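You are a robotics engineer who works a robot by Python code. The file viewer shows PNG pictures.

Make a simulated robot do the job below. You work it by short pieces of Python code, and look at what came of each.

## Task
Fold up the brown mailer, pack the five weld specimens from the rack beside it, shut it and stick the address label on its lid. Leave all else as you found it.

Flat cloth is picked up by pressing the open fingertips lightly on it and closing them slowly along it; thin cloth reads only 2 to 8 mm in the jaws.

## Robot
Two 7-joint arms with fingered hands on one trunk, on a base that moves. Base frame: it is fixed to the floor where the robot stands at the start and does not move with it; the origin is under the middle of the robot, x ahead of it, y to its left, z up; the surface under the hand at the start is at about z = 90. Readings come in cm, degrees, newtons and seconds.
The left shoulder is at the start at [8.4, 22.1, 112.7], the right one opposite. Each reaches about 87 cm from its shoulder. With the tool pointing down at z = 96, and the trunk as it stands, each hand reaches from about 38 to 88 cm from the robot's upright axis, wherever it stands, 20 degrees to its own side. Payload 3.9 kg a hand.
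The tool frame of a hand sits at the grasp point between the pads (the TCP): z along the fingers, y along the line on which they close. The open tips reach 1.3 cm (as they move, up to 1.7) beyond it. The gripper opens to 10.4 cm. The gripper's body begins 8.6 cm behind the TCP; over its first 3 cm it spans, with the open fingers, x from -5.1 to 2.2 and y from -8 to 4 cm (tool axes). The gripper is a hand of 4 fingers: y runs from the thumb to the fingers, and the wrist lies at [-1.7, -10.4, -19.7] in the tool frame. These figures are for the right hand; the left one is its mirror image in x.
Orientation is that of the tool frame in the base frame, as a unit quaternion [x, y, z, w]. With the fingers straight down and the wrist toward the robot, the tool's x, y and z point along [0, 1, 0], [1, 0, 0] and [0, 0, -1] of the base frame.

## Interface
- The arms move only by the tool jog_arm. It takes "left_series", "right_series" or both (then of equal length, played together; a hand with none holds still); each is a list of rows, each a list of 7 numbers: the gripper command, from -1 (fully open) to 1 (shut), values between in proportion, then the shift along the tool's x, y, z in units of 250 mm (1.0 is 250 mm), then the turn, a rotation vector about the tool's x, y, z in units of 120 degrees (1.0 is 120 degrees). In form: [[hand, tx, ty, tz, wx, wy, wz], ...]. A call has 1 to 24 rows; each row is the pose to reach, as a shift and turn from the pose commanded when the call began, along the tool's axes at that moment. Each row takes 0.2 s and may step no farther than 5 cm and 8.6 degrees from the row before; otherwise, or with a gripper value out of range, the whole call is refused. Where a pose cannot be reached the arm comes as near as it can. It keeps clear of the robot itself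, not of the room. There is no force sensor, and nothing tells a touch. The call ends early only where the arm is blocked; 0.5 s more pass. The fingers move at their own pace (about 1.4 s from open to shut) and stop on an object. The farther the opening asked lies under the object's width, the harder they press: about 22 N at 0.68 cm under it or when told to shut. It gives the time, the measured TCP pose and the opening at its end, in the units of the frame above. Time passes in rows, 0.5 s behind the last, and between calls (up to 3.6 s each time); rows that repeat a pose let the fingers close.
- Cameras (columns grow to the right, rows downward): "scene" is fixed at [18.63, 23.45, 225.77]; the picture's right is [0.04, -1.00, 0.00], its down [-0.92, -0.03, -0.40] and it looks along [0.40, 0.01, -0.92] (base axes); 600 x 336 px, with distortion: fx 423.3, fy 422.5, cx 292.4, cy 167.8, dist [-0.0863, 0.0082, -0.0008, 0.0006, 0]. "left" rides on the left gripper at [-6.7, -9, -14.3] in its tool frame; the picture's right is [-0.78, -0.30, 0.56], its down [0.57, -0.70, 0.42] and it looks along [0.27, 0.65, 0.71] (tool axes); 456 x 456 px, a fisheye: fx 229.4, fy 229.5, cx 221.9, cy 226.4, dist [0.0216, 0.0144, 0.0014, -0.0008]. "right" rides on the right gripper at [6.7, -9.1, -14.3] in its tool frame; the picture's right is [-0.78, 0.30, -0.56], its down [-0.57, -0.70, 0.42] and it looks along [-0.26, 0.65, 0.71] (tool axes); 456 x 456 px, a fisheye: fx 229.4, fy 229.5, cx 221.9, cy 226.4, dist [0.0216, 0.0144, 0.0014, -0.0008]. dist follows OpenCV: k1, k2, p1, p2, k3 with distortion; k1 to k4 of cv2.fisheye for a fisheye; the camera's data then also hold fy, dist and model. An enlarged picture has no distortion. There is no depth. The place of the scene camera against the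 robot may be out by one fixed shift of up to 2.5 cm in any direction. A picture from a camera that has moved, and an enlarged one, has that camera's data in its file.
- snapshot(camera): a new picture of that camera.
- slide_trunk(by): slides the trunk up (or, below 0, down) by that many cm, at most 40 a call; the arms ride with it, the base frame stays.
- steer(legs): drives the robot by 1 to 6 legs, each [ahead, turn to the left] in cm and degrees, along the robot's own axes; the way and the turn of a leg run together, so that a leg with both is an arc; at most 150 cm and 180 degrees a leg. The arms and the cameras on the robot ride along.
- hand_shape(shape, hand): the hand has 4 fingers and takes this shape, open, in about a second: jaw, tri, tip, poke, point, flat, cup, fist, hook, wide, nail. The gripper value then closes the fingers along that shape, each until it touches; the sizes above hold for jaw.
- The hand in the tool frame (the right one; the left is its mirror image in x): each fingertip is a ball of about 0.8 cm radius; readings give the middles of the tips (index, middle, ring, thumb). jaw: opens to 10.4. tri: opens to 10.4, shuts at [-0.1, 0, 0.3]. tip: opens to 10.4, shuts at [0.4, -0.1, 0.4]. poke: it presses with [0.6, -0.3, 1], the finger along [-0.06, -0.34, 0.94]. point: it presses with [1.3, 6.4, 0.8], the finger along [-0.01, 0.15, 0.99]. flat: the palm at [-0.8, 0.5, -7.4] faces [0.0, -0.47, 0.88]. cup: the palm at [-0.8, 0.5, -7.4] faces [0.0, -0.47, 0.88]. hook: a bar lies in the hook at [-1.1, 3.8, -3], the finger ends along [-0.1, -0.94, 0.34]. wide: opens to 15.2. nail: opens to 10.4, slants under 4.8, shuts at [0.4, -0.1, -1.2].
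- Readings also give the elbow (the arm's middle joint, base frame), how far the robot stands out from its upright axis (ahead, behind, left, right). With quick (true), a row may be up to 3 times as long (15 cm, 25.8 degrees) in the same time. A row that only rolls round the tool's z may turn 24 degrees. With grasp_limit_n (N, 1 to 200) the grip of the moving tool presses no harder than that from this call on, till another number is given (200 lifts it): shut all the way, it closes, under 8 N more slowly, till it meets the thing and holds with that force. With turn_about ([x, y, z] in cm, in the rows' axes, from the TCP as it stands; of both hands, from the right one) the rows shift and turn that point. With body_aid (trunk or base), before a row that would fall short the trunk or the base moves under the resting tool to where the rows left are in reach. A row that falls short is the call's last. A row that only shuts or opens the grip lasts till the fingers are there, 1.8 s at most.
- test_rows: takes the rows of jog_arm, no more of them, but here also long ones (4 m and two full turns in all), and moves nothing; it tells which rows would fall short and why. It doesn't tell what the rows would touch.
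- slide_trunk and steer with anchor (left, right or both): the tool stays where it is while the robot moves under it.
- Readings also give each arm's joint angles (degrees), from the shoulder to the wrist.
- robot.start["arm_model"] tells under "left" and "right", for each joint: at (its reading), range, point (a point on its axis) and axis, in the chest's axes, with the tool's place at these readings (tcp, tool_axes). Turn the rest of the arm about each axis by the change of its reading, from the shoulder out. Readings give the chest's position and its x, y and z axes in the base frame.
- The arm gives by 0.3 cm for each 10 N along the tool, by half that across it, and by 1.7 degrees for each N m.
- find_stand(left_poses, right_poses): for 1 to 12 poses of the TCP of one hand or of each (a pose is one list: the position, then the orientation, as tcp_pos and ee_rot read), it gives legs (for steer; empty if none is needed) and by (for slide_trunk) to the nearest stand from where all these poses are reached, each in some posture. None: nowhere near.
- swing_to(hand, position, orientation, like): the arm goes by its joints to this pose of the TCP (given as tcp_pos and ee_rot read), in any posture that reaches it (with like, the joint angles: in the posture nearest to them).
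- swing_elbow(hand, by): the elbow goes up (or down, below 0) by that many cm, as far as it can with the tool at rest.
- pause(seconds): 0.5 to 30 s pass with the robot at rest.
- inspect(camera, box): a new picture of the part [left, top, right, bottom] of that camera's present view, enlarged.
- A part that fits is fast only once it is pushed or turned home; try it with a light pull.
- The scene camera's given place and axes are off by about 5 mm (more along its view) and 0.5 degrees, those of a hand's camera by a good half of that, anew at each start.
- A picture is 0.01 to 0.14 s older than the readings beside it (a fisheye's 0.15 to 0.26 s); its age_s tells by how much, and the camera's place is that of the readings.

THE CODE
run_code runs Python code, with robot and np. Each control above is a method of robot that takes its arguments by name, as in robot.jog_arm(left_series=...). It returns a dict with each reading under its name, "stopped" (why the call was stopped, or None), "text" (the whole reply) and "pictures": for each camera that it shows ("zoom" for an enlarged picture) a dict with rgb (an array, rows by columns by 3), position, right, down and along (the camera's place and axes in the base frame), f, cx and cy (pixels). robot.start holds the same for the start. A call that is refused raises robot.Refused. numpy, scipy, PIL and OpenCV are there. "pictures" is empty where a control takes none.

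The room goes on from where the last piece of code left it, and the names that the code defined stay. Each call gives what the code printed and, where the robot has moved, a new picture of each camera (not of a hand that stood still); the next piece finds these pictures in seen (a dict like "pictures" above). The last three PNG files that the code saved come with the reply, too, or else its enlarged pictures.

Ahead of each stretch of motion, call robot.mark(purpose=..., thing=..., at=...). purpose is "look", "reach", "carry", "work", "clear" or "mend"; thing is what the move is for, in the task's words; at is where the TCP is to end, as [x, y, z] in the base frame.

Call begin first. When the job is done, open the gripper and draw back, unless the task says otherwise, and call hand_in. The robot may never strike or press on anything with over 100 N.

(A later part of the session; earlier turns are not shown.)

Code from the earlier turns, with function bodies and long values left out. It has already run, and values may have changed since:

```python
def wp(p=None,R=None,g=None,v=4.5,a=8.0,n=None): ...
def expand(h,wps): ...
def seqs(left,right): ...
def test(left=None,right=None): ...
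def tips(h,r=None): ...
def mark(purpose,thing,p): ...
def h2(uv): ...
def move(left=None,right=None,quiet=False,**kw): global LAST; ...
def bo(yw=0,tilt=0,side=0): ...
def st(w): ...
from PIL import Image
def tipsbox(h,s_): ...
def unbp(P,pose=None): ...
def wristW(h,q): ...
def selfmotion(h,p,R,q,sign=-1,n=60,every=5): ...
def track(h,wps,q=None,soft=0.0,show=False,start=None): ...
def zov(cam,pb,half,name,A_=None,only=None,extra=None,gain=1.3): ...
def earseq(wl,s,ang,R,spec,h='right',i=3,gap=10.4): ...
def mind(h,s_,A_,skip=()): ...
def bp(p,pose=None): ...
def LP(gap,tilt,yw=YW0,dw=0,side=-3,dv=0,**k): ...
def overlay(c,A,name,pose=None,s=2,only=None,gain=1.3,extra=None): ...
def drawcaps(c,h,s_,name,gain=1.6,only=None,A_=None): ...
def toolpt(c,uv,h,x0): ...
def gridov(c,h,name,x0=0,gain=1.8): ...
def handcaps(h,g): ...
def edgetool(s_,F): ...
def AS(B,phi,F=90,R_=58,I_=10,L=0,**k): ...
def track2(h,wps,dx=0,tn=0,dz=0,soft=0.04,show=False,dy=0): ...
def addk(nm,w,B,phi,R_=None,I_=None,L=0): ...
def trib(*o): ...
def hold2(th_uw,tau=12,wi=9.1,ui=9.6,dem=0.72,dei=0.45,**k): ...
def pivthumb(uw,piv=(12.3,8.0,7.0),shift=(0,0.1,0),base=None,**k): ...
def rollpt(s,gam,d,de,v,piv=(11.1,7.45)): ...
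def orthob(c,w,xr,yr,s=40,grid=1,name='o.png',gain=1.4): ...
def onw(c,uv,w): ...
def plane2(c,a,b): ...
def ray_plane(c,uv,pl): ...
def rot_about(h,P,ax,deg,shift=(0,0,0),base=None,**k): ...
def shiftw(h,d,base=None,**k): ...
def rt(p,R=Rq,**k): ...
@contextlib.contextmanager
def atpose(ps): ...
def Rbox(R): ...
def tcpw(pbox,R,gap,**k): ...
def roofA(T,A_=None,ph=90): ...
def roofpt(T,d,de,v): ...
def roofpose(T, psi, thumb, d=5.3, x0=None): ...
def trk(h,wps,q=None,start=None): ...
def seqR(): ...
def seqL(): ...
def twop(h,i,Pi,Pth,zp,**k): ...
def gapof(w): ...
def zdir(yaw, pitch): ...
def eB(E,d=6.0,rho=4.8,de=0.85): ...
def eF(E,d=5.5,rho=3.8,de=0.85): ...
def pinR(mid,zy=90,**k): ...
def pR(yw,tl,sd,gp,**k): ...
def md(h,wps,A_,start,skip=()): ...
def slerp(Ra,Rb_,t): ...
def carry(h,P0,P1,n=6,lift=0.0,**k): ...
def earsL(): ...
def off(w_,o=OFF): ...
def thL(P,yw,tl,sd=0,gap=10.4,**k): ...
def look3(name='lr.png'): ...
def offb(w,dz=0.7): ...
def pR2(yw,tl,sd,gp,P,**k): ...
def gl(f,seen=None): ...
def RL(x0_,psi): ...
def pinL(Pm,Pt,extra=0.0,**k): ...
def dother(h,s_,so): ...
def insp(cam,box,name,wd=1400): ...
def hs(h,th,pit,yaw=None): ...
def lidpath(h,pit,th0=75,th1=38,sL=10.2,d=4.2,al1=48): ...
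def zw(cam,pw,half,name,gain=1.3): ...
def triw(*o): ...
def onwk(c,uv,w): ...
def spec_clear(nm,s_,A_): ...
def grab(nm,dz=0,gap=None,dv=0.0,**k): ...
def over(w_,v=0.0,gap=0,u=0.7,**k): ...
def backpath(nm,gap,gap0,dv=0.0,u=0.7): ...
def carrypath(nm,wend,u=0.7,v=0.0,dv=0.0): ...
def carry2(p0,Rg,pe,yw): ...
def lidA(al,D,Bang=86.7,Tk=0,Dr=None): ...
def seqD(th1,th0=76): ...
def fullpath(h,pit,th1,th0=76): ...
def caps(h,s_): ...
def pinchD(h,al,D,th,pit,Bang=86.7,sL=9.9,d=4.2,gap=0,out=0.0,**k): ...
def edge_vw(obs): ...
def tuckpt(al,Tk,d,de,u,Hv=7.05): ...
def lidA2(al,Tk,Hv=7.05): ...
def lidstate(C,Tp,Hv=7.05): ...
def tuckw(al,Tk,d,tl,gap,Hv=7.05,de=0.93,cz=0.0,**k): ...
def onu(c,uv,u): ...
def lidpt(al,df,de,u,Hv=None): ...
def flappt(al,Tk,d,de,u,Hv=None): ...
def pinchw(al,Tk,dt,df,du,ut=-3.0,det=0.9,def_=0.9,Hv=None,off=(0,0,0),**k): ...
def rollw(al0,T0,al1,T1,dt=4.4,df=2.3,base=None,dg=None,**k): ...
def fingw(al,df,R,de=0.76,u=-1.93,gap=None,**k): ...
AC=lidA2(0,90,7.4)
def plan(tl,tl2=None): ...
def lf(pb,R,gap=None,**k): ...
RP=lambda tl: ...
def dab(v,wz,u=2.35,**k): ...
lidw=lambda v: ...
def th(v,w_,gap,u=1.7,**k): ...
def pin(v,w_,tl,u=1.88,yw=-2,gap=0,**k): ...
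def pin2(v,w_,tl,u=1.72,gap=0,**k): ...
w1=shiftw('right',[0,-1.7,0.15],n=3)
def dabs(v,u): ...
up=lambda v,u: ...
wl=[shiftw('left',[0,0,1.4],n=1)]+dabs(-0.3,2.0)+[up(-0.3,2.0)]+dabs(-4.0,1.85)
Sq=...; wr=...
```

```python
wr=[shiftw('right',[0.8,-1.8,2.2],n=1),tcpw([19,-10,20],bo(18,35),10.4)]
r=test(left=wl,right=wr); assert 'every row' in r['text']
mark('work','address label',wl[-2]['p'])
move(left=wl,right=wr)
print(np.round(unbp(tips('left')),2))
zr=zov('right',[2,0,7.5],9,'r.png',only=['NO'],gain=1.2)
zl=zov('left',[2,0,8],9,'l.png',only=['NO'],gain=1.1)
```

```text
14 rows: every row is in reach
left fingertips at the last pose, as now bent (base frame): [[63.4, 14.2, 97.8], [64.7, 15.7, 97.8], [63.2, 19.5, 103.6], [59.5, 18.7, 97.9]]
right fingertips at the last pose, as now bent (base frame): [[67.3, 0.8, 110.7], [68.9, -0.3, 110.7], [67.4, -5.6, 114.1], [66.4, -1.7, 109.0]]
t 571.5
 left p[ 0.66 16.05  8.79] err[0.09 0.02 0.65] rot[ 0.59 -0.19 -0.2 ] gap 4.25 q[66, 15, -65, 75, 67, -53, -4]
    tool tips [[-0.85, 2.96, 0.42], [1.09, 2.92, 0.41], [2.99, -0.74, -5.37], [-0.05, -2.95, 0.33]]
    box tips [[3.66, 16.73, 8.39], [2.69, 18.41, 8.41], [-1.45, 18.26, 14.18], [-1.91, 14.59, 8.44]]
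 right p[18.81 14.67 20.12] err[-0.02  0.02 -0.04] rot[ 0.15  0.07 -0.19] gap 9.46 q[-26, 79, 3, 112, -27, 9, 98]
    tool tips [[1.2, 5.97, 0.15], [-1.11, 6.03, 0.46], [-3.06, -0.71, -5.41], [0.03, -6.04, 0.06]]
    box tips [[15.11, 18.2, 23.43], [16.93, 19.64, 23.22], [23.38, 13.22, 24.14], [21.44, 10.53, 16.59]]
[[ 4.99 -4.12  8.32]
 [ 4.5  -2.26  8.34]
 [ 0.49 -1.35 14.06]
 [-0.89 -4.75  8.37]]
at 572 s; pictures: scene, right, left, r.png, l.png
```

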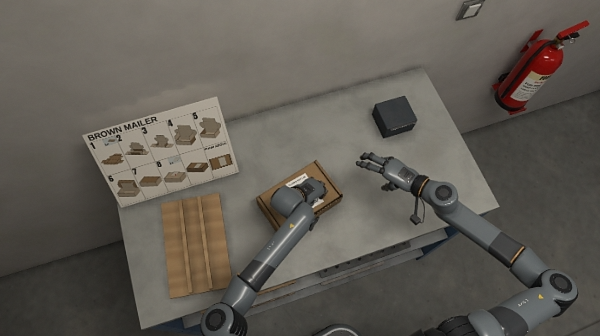

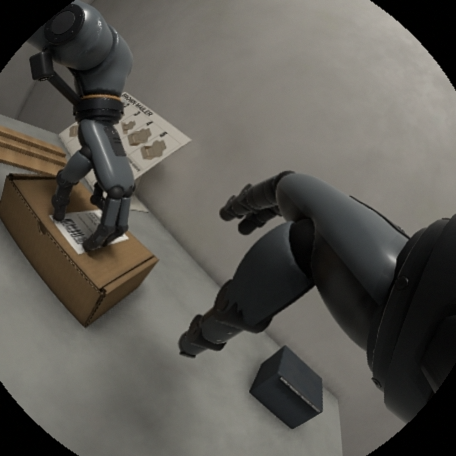

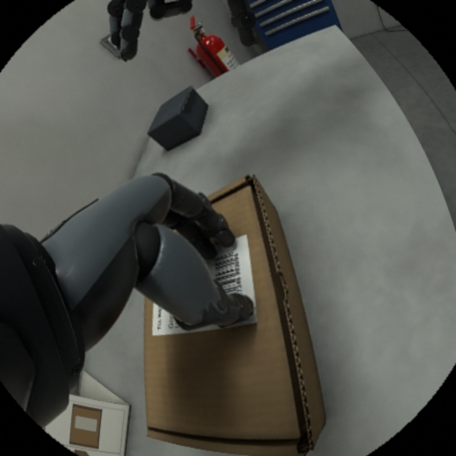

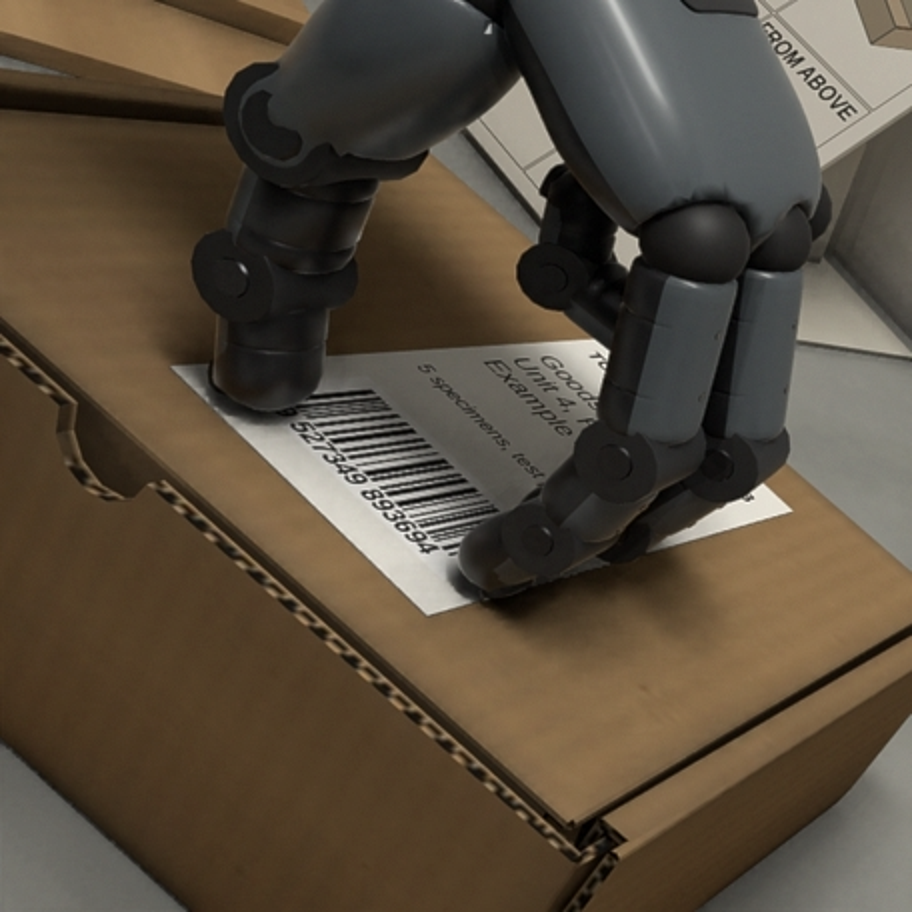

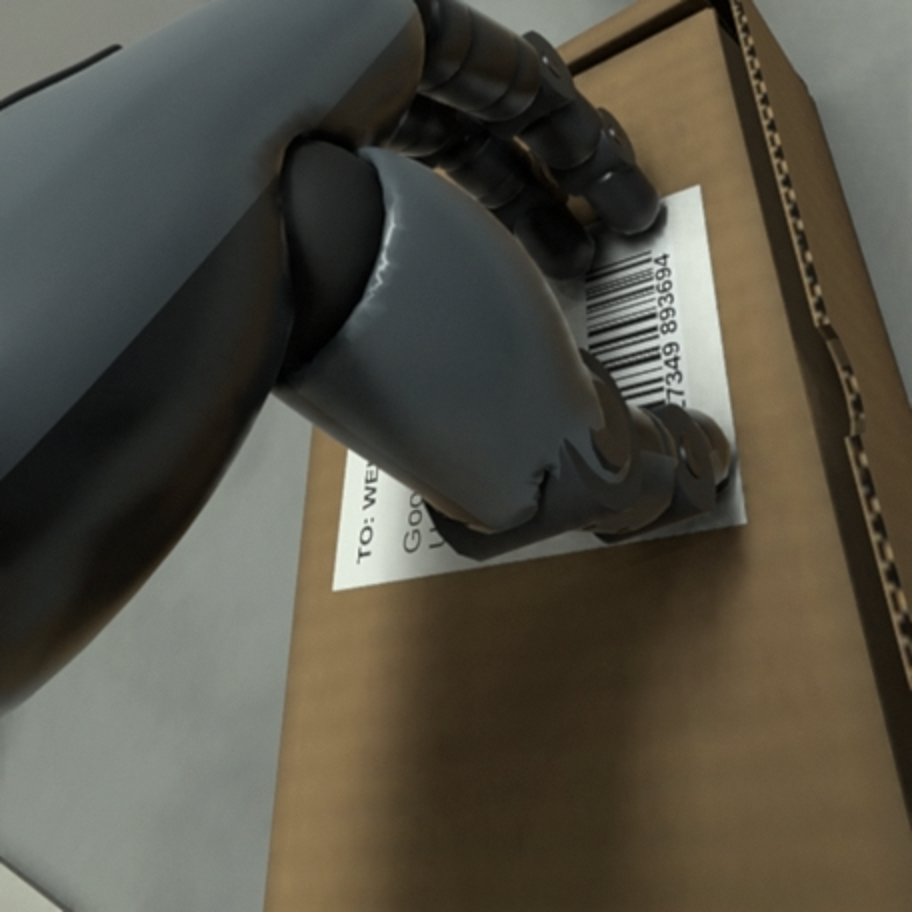

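```python
RD=bo(-72,-6)
def dab2(v,wz,**k): return lf([1.5+0.04*v,v-0.1,wz],RD,**k)
def dabs2(v): return [dab2(v,lidw(v)+1.9,n=1),dab2(v,lidw(v)+0.55,n=2),wp(n=2),dab2(v,lidw(v)+1.9,n=1)]
wl=[shiftw('left',[0,0,1.4],n=1)]+dabs2(-3.75)+dabs2(0.0)+dabs2(3.8)[:-1]
print(track2('left',wl),[np.round(tipsbox('left',st(wl[i]))[[0,1,3]],1).tolist() for i in (2,6,10)])
r=test(left=wl); assert 'every row' in r['text']
mark('work','address label',wl[-2]['p'])
move(left=wl)
print(np.round(unbp(tips('left')),2))
zr=zov('right',[2,0,7.5],9,'r.png',only=['NO'],gain=1.2)
```

```text
[38, 39, 43, 42, 42, 42, 42, 43, 39, 38, 38, 38, 38, 39, 33, 32, 32, 32, 32] [[[1.7, -4.8, 7.7], [1.0, -2.9, 7.7], [-4.2, -5.7, 8.5]], [[1.8, -1.0, 7.8], [1.2, 0.8, 7.8], [-4.0, -2.0, 8.6]], [[2.0, 2.8, 7.9], [1.3, 4.6, 7.9], [-3.9, 1.8, 8.6]]]
18 rows: every row is in reach
left fingertips at the last pose, as now bent (base frame): [[67.4, 20.6, 98.0], [68.6, 22.2, 98.0], [67.2, 25.6, 104.2], [63.1, 24.9, 98.7]]
t 578.2
 left p[-3.82 21.86  9.22] err[0.21 0.05 0.56] rot[ 0.58 -0.49 -0.47] gap 4.41 q[73, 9, -62, 54, 76, -57, -15]
    tool tips [[-0.88, 2.93, 0.39], [1.11, 2.9, 0.33], [2.99, -0.74, -5.37], [-0.02, -3.02, 0.24]]
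    box tips [[-0.92, 22.67, 8.56], [-2.0, 24.33, 8.63], [-5.62, 24.23, 14.65], [-6.36, 20.22, 9.26]]
 right p[18.77 14.68 20.1 ] err[-0.06  0.03 -0.06] rot[ 0.15  0.07 -0.19] gap 9.46 q[-26, 79, 3, 112, -27, 9, 98]
    tool tips [[1.2, 5.97, 0.15], [-1.11, 6.03, 0.46], [-3.06, -0.71, -5.41], [0.03, -6.04, 0.06]]
    box tips [[15.07, 18.21, 23.41], [16.89, 19.65, 23.2], [23.35, 13.23, 24.12], [21.4, 10.55, 16.57]]
[[ 2.13  2.74  8.49]
 [ 1.51  4.61  8.56]
 [-1.97  5.44 14.53]
 [-3.72  1.78  9.18]]
at 578 s; pictures: scene, left, r.png
```

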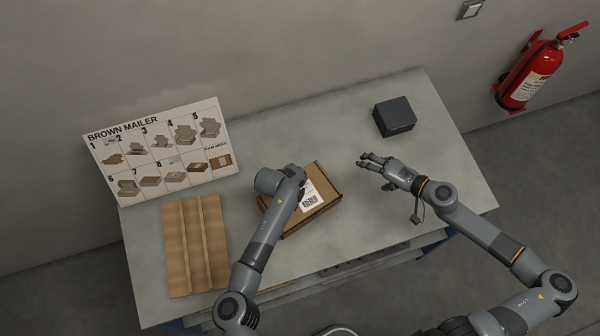

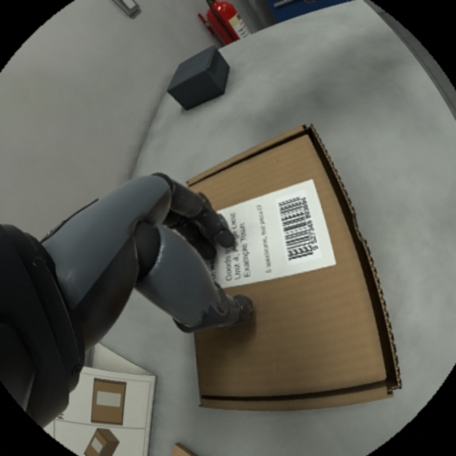

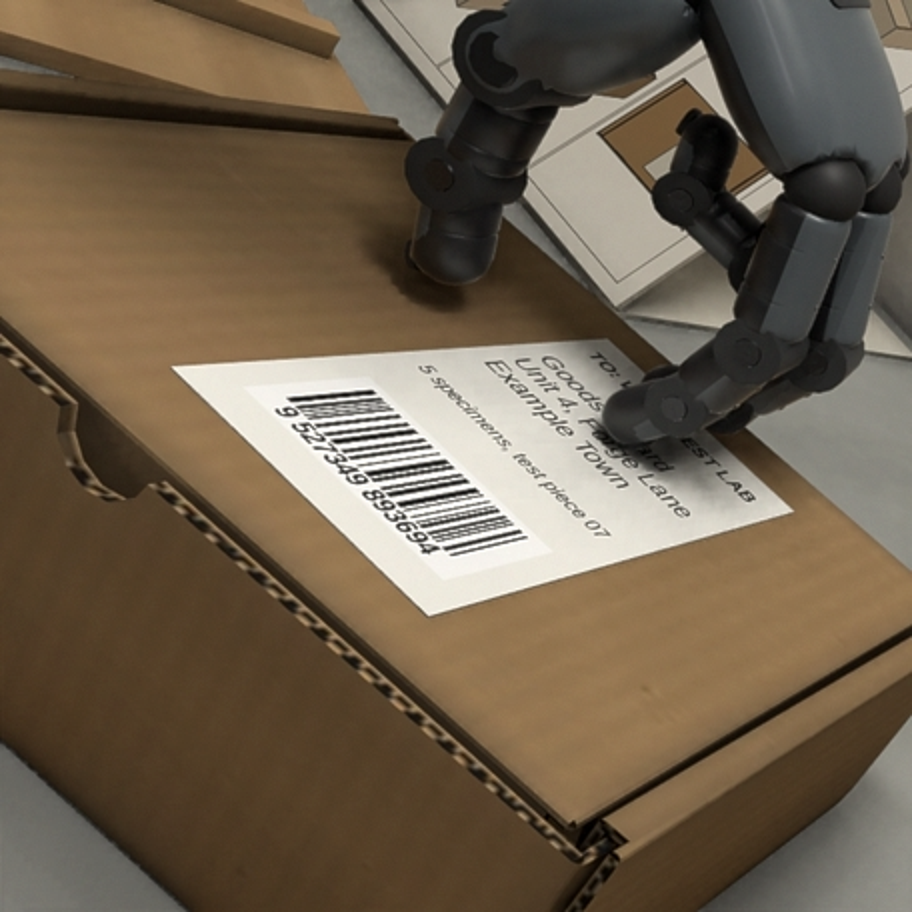

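```python
wl=[shiftw('left',[-0.3,-0.3,3.0],n=1),tcpw([-19,-8,22],bo(-45,12),10.4)]
print(track2('left',wl),[mind('left',s_,AC)[0] for s_ in expand('left',wl)])
r=test(left=wl); assert 'every row' in r['text']
mark('clear','mailer',wl[-1]['p'])
move(left=wl)
zr=zov('right',[0,-1,6],15,'r.png',only=['NO'],gain=1.3)
zl=zov('left',[0,-1,6],15,'l.png',only=['NO'],gain=1.2)
zs=zov('scene',[0,0,8],14,'s.png',only=['NO'],gain=1.2)
```

```text
[31, 35, 46, 52, 40, 29, 20, 12] [2.45, 4.34, 6.27, 8.25, 9, 9, 9]
7 rows: every row is in reach
left fingertips at the last pose, as now bent (base frame): [[48.9, 30.1, 112.4], [49.2, 32.0, 112.4], [44.9, 34.7, 117.4], [43.3, 31.9, 111.4]]
t 582.3
 left p[-18.98   6.45  22.41] err[-0.28 -0.25  0.23] rot[ 0.22 -0.22 -0.14] gap 9.54 q[44, 60, -47, 133, 45, -59, 40]
    tool tips [[-1.17, 5.67, 0.39], [1.09, 5.85, 0.41], [2.99, -0.74, -5.37], [0.01, -5.85, 0.19]]
    box tips [[-15.14, 10.73, 23.24], [-17.0, 12.02, 23.25], [-22.5, 6.35, 27.5], [-21.84, 1.55, 20.98]]
 right p[18.63 14.72 20.18] err[-0.2   0.06  0.02] rot[ 0.15  0.07 -0.19] gap 9.46 q[-25, 79, 3, 112, -27, 9, 98]
    tool tips [[1.2, 5.97, 0.15], [-1.11, 6.03, 0.46], [-3.06, -0.71, -5.41], [0.03, -6.04, 0.06]]
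    box tips [[14.94, 18.24, 23.49], [16.76, 19.68, 23.28], [23.21, 13.26, 24.2], [21.27, 10.58, 16.65]]
at 584 s; pictures: scene, left, r.png, l.png, s.png
```

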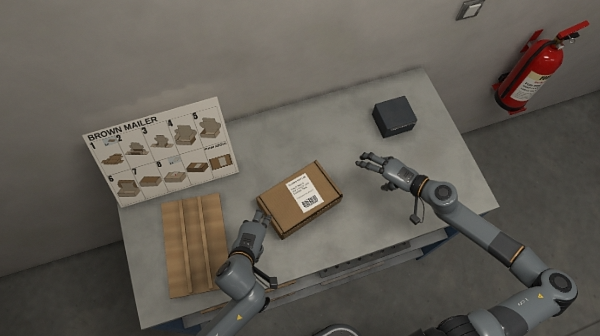

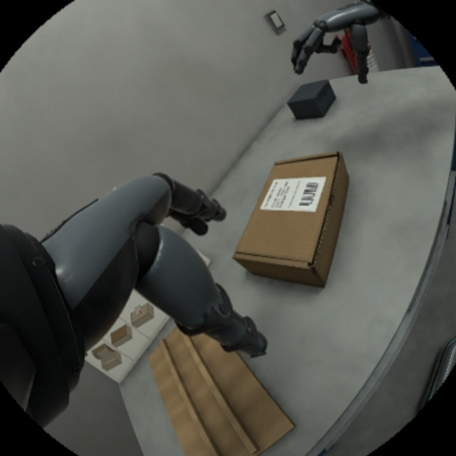

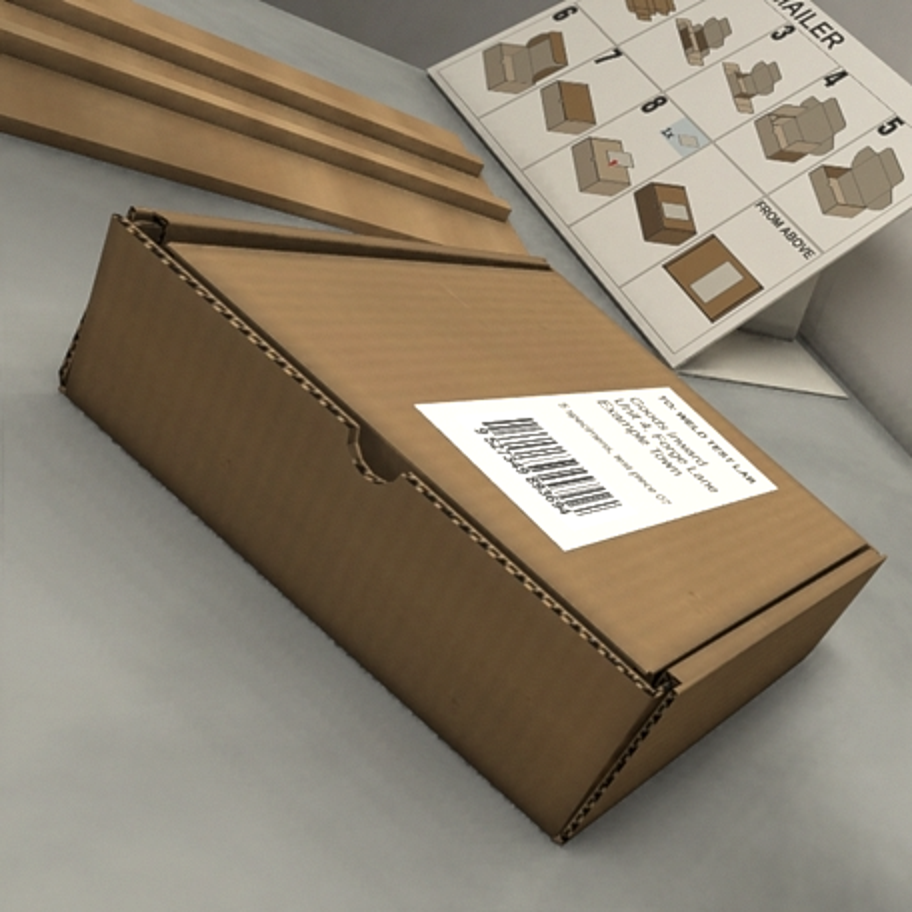

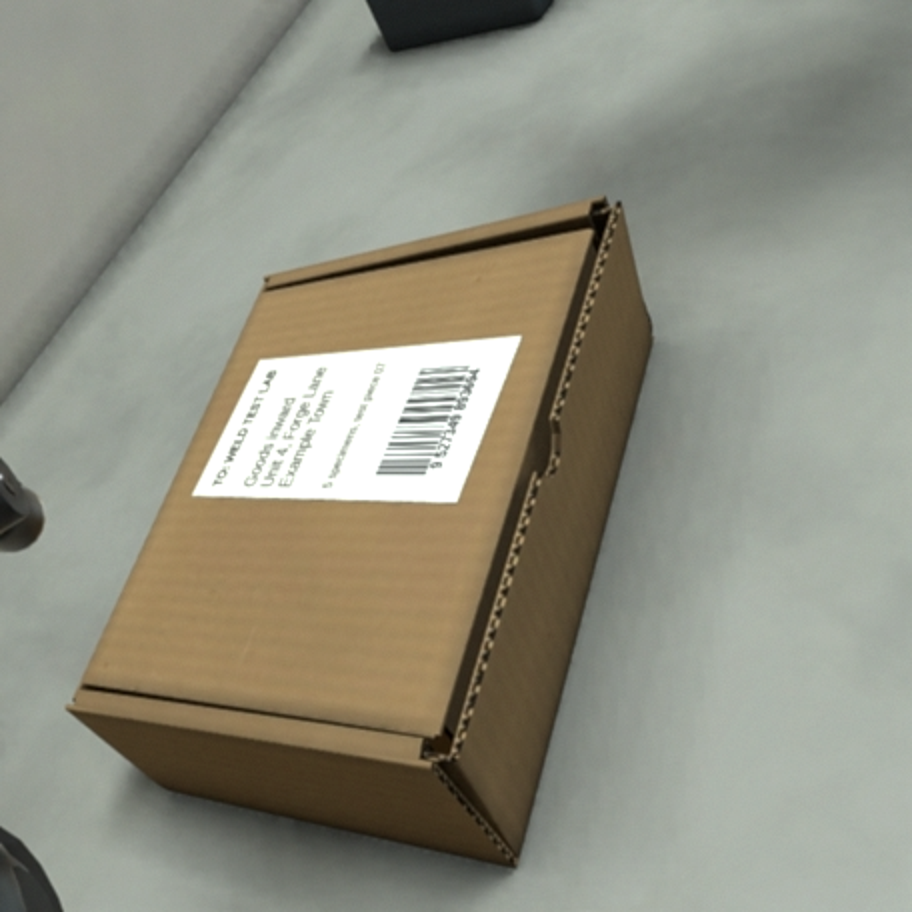

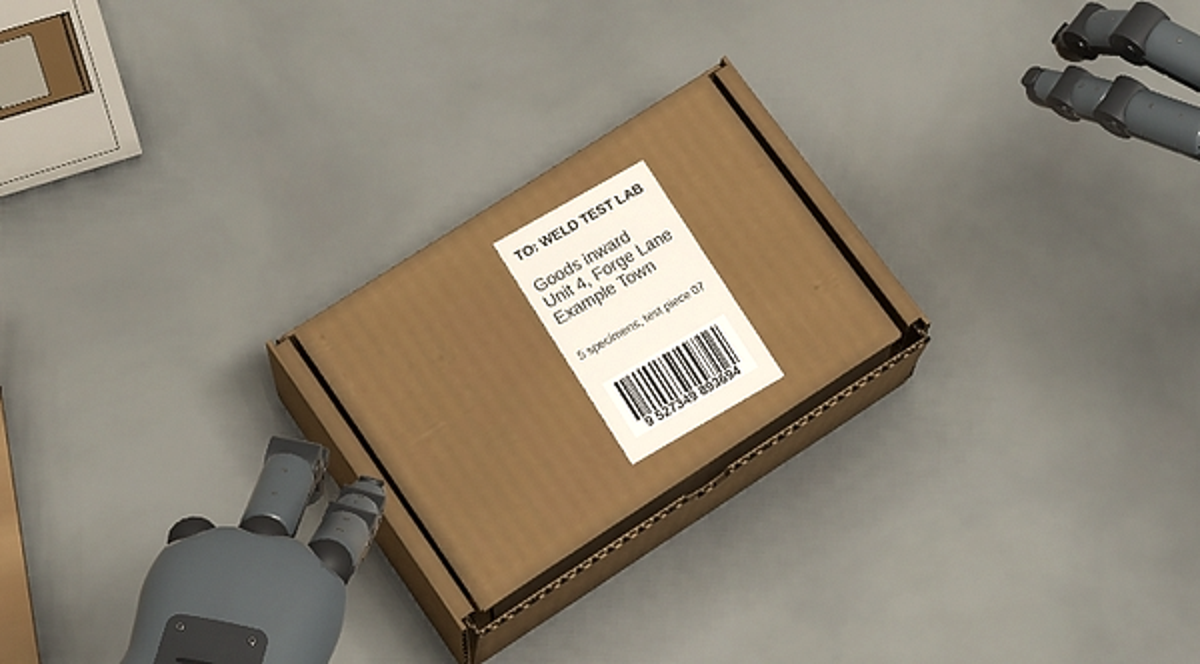

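```python
LAST=robot.pause(seconds=3)
zr2=zov('right',[0,-1,6],15,'r.png',only=['NO'],gain=1.3)
a=robot.start['pictures']['scene']['rgb']; b=LAST['pictures']['scene']['rgb'] if 'scene' in LAST['pictures'] else robot.snapshot(camera='scene')['pictures']['scene']['rgb']
Image.fromarray(np.vstack([a,b])).resize((1200,1344),Image.LANCZOS).save('cmp.png')
print('label',[onw(zs,p,w).tolist() for p,w in [((493,241),7.42),((644,160),7.42),((784,376),7.25),((633,465),7.25)]])
print('lid front R',trib((zs,(899,337)),(zr,(650,673))),'wall top',trib((zs,(930,323)),(zr,(678,690))))
```

```text
label [[-1.49, 5.98, 7.36], [6.01, 5.49, 7.36], [5.37, -5.85, 7.19], [-2.13, -5.53, 7.19]]
lid front R (array([10.73, -6.9 ,  6.81]), [0.23, 0.23]) wall top (array([11.95, -7.32,  7.49]), [0.18, 0.18])
at 590 s; pictures: scene, r.png, cmp.png
```

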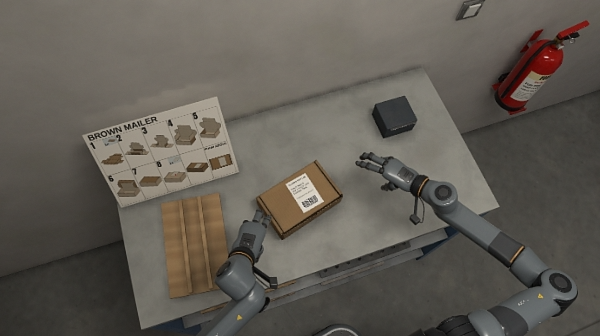

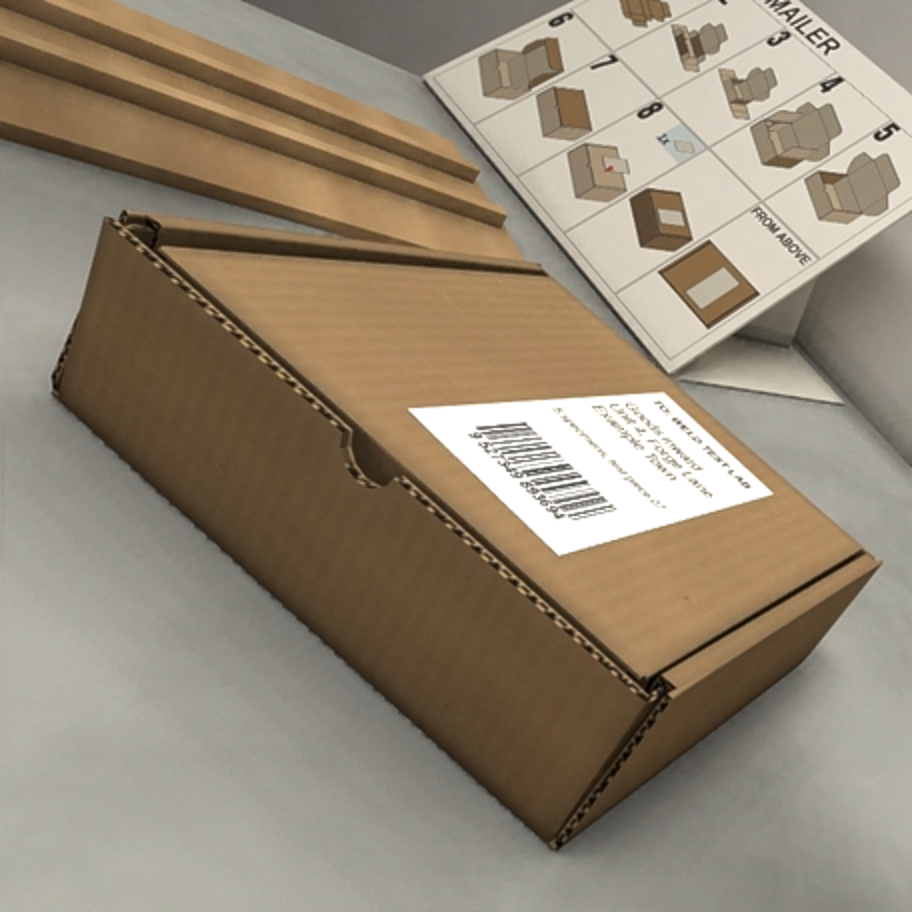

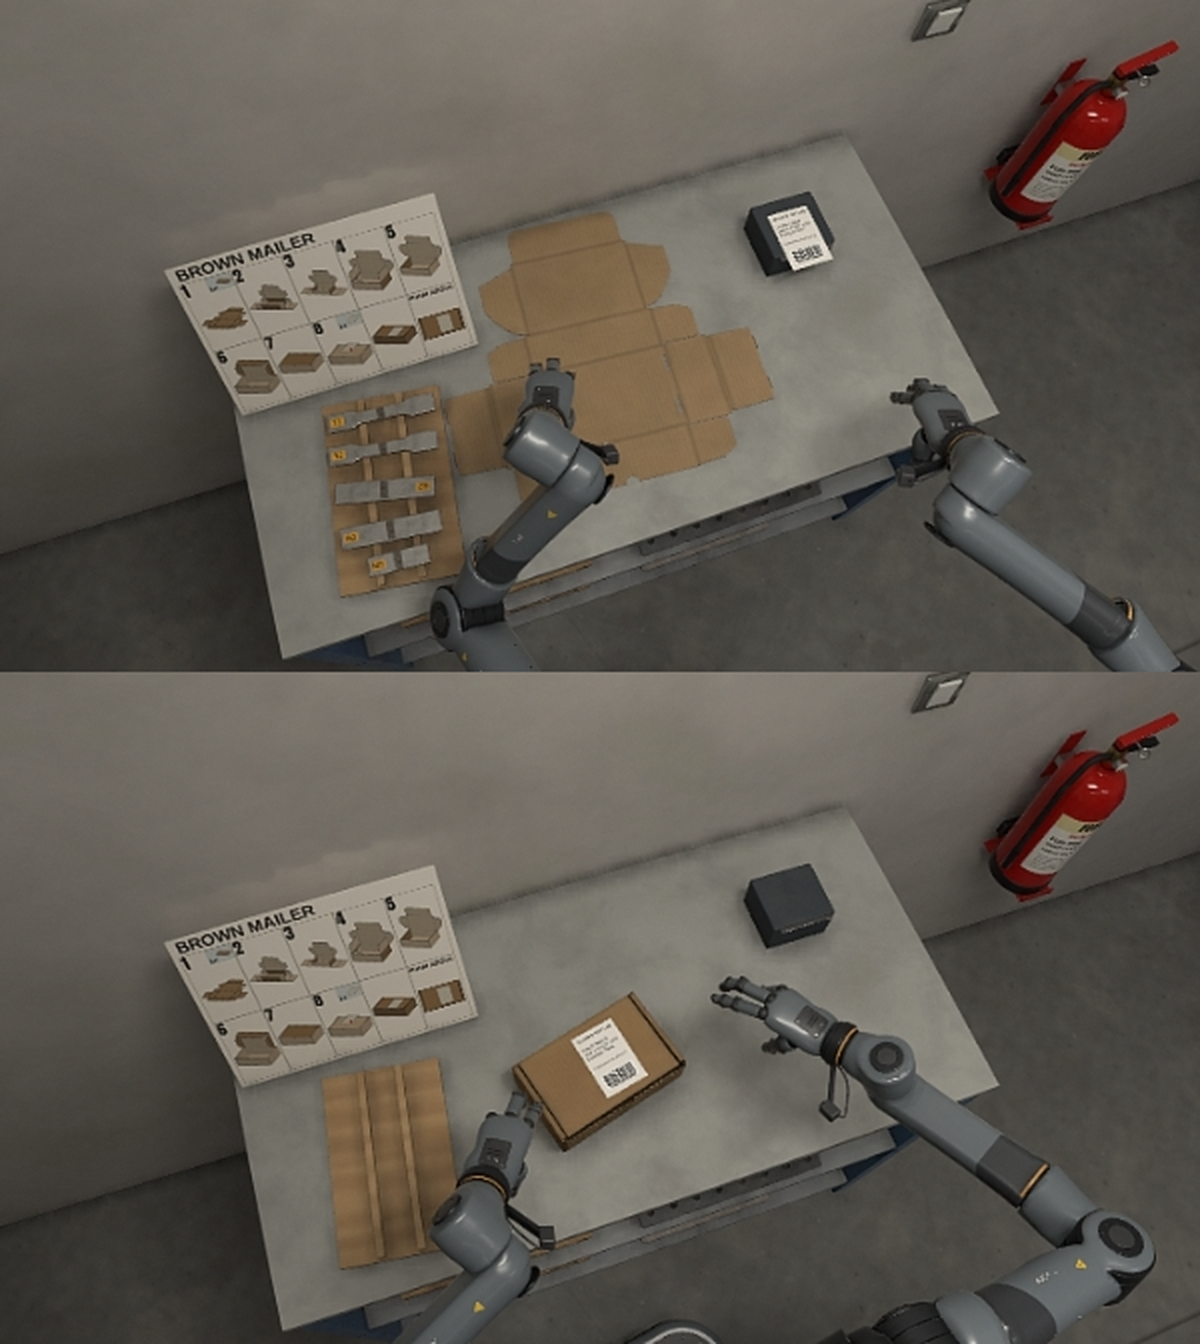

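Request:
hand_in()

```text
Handed in.
```

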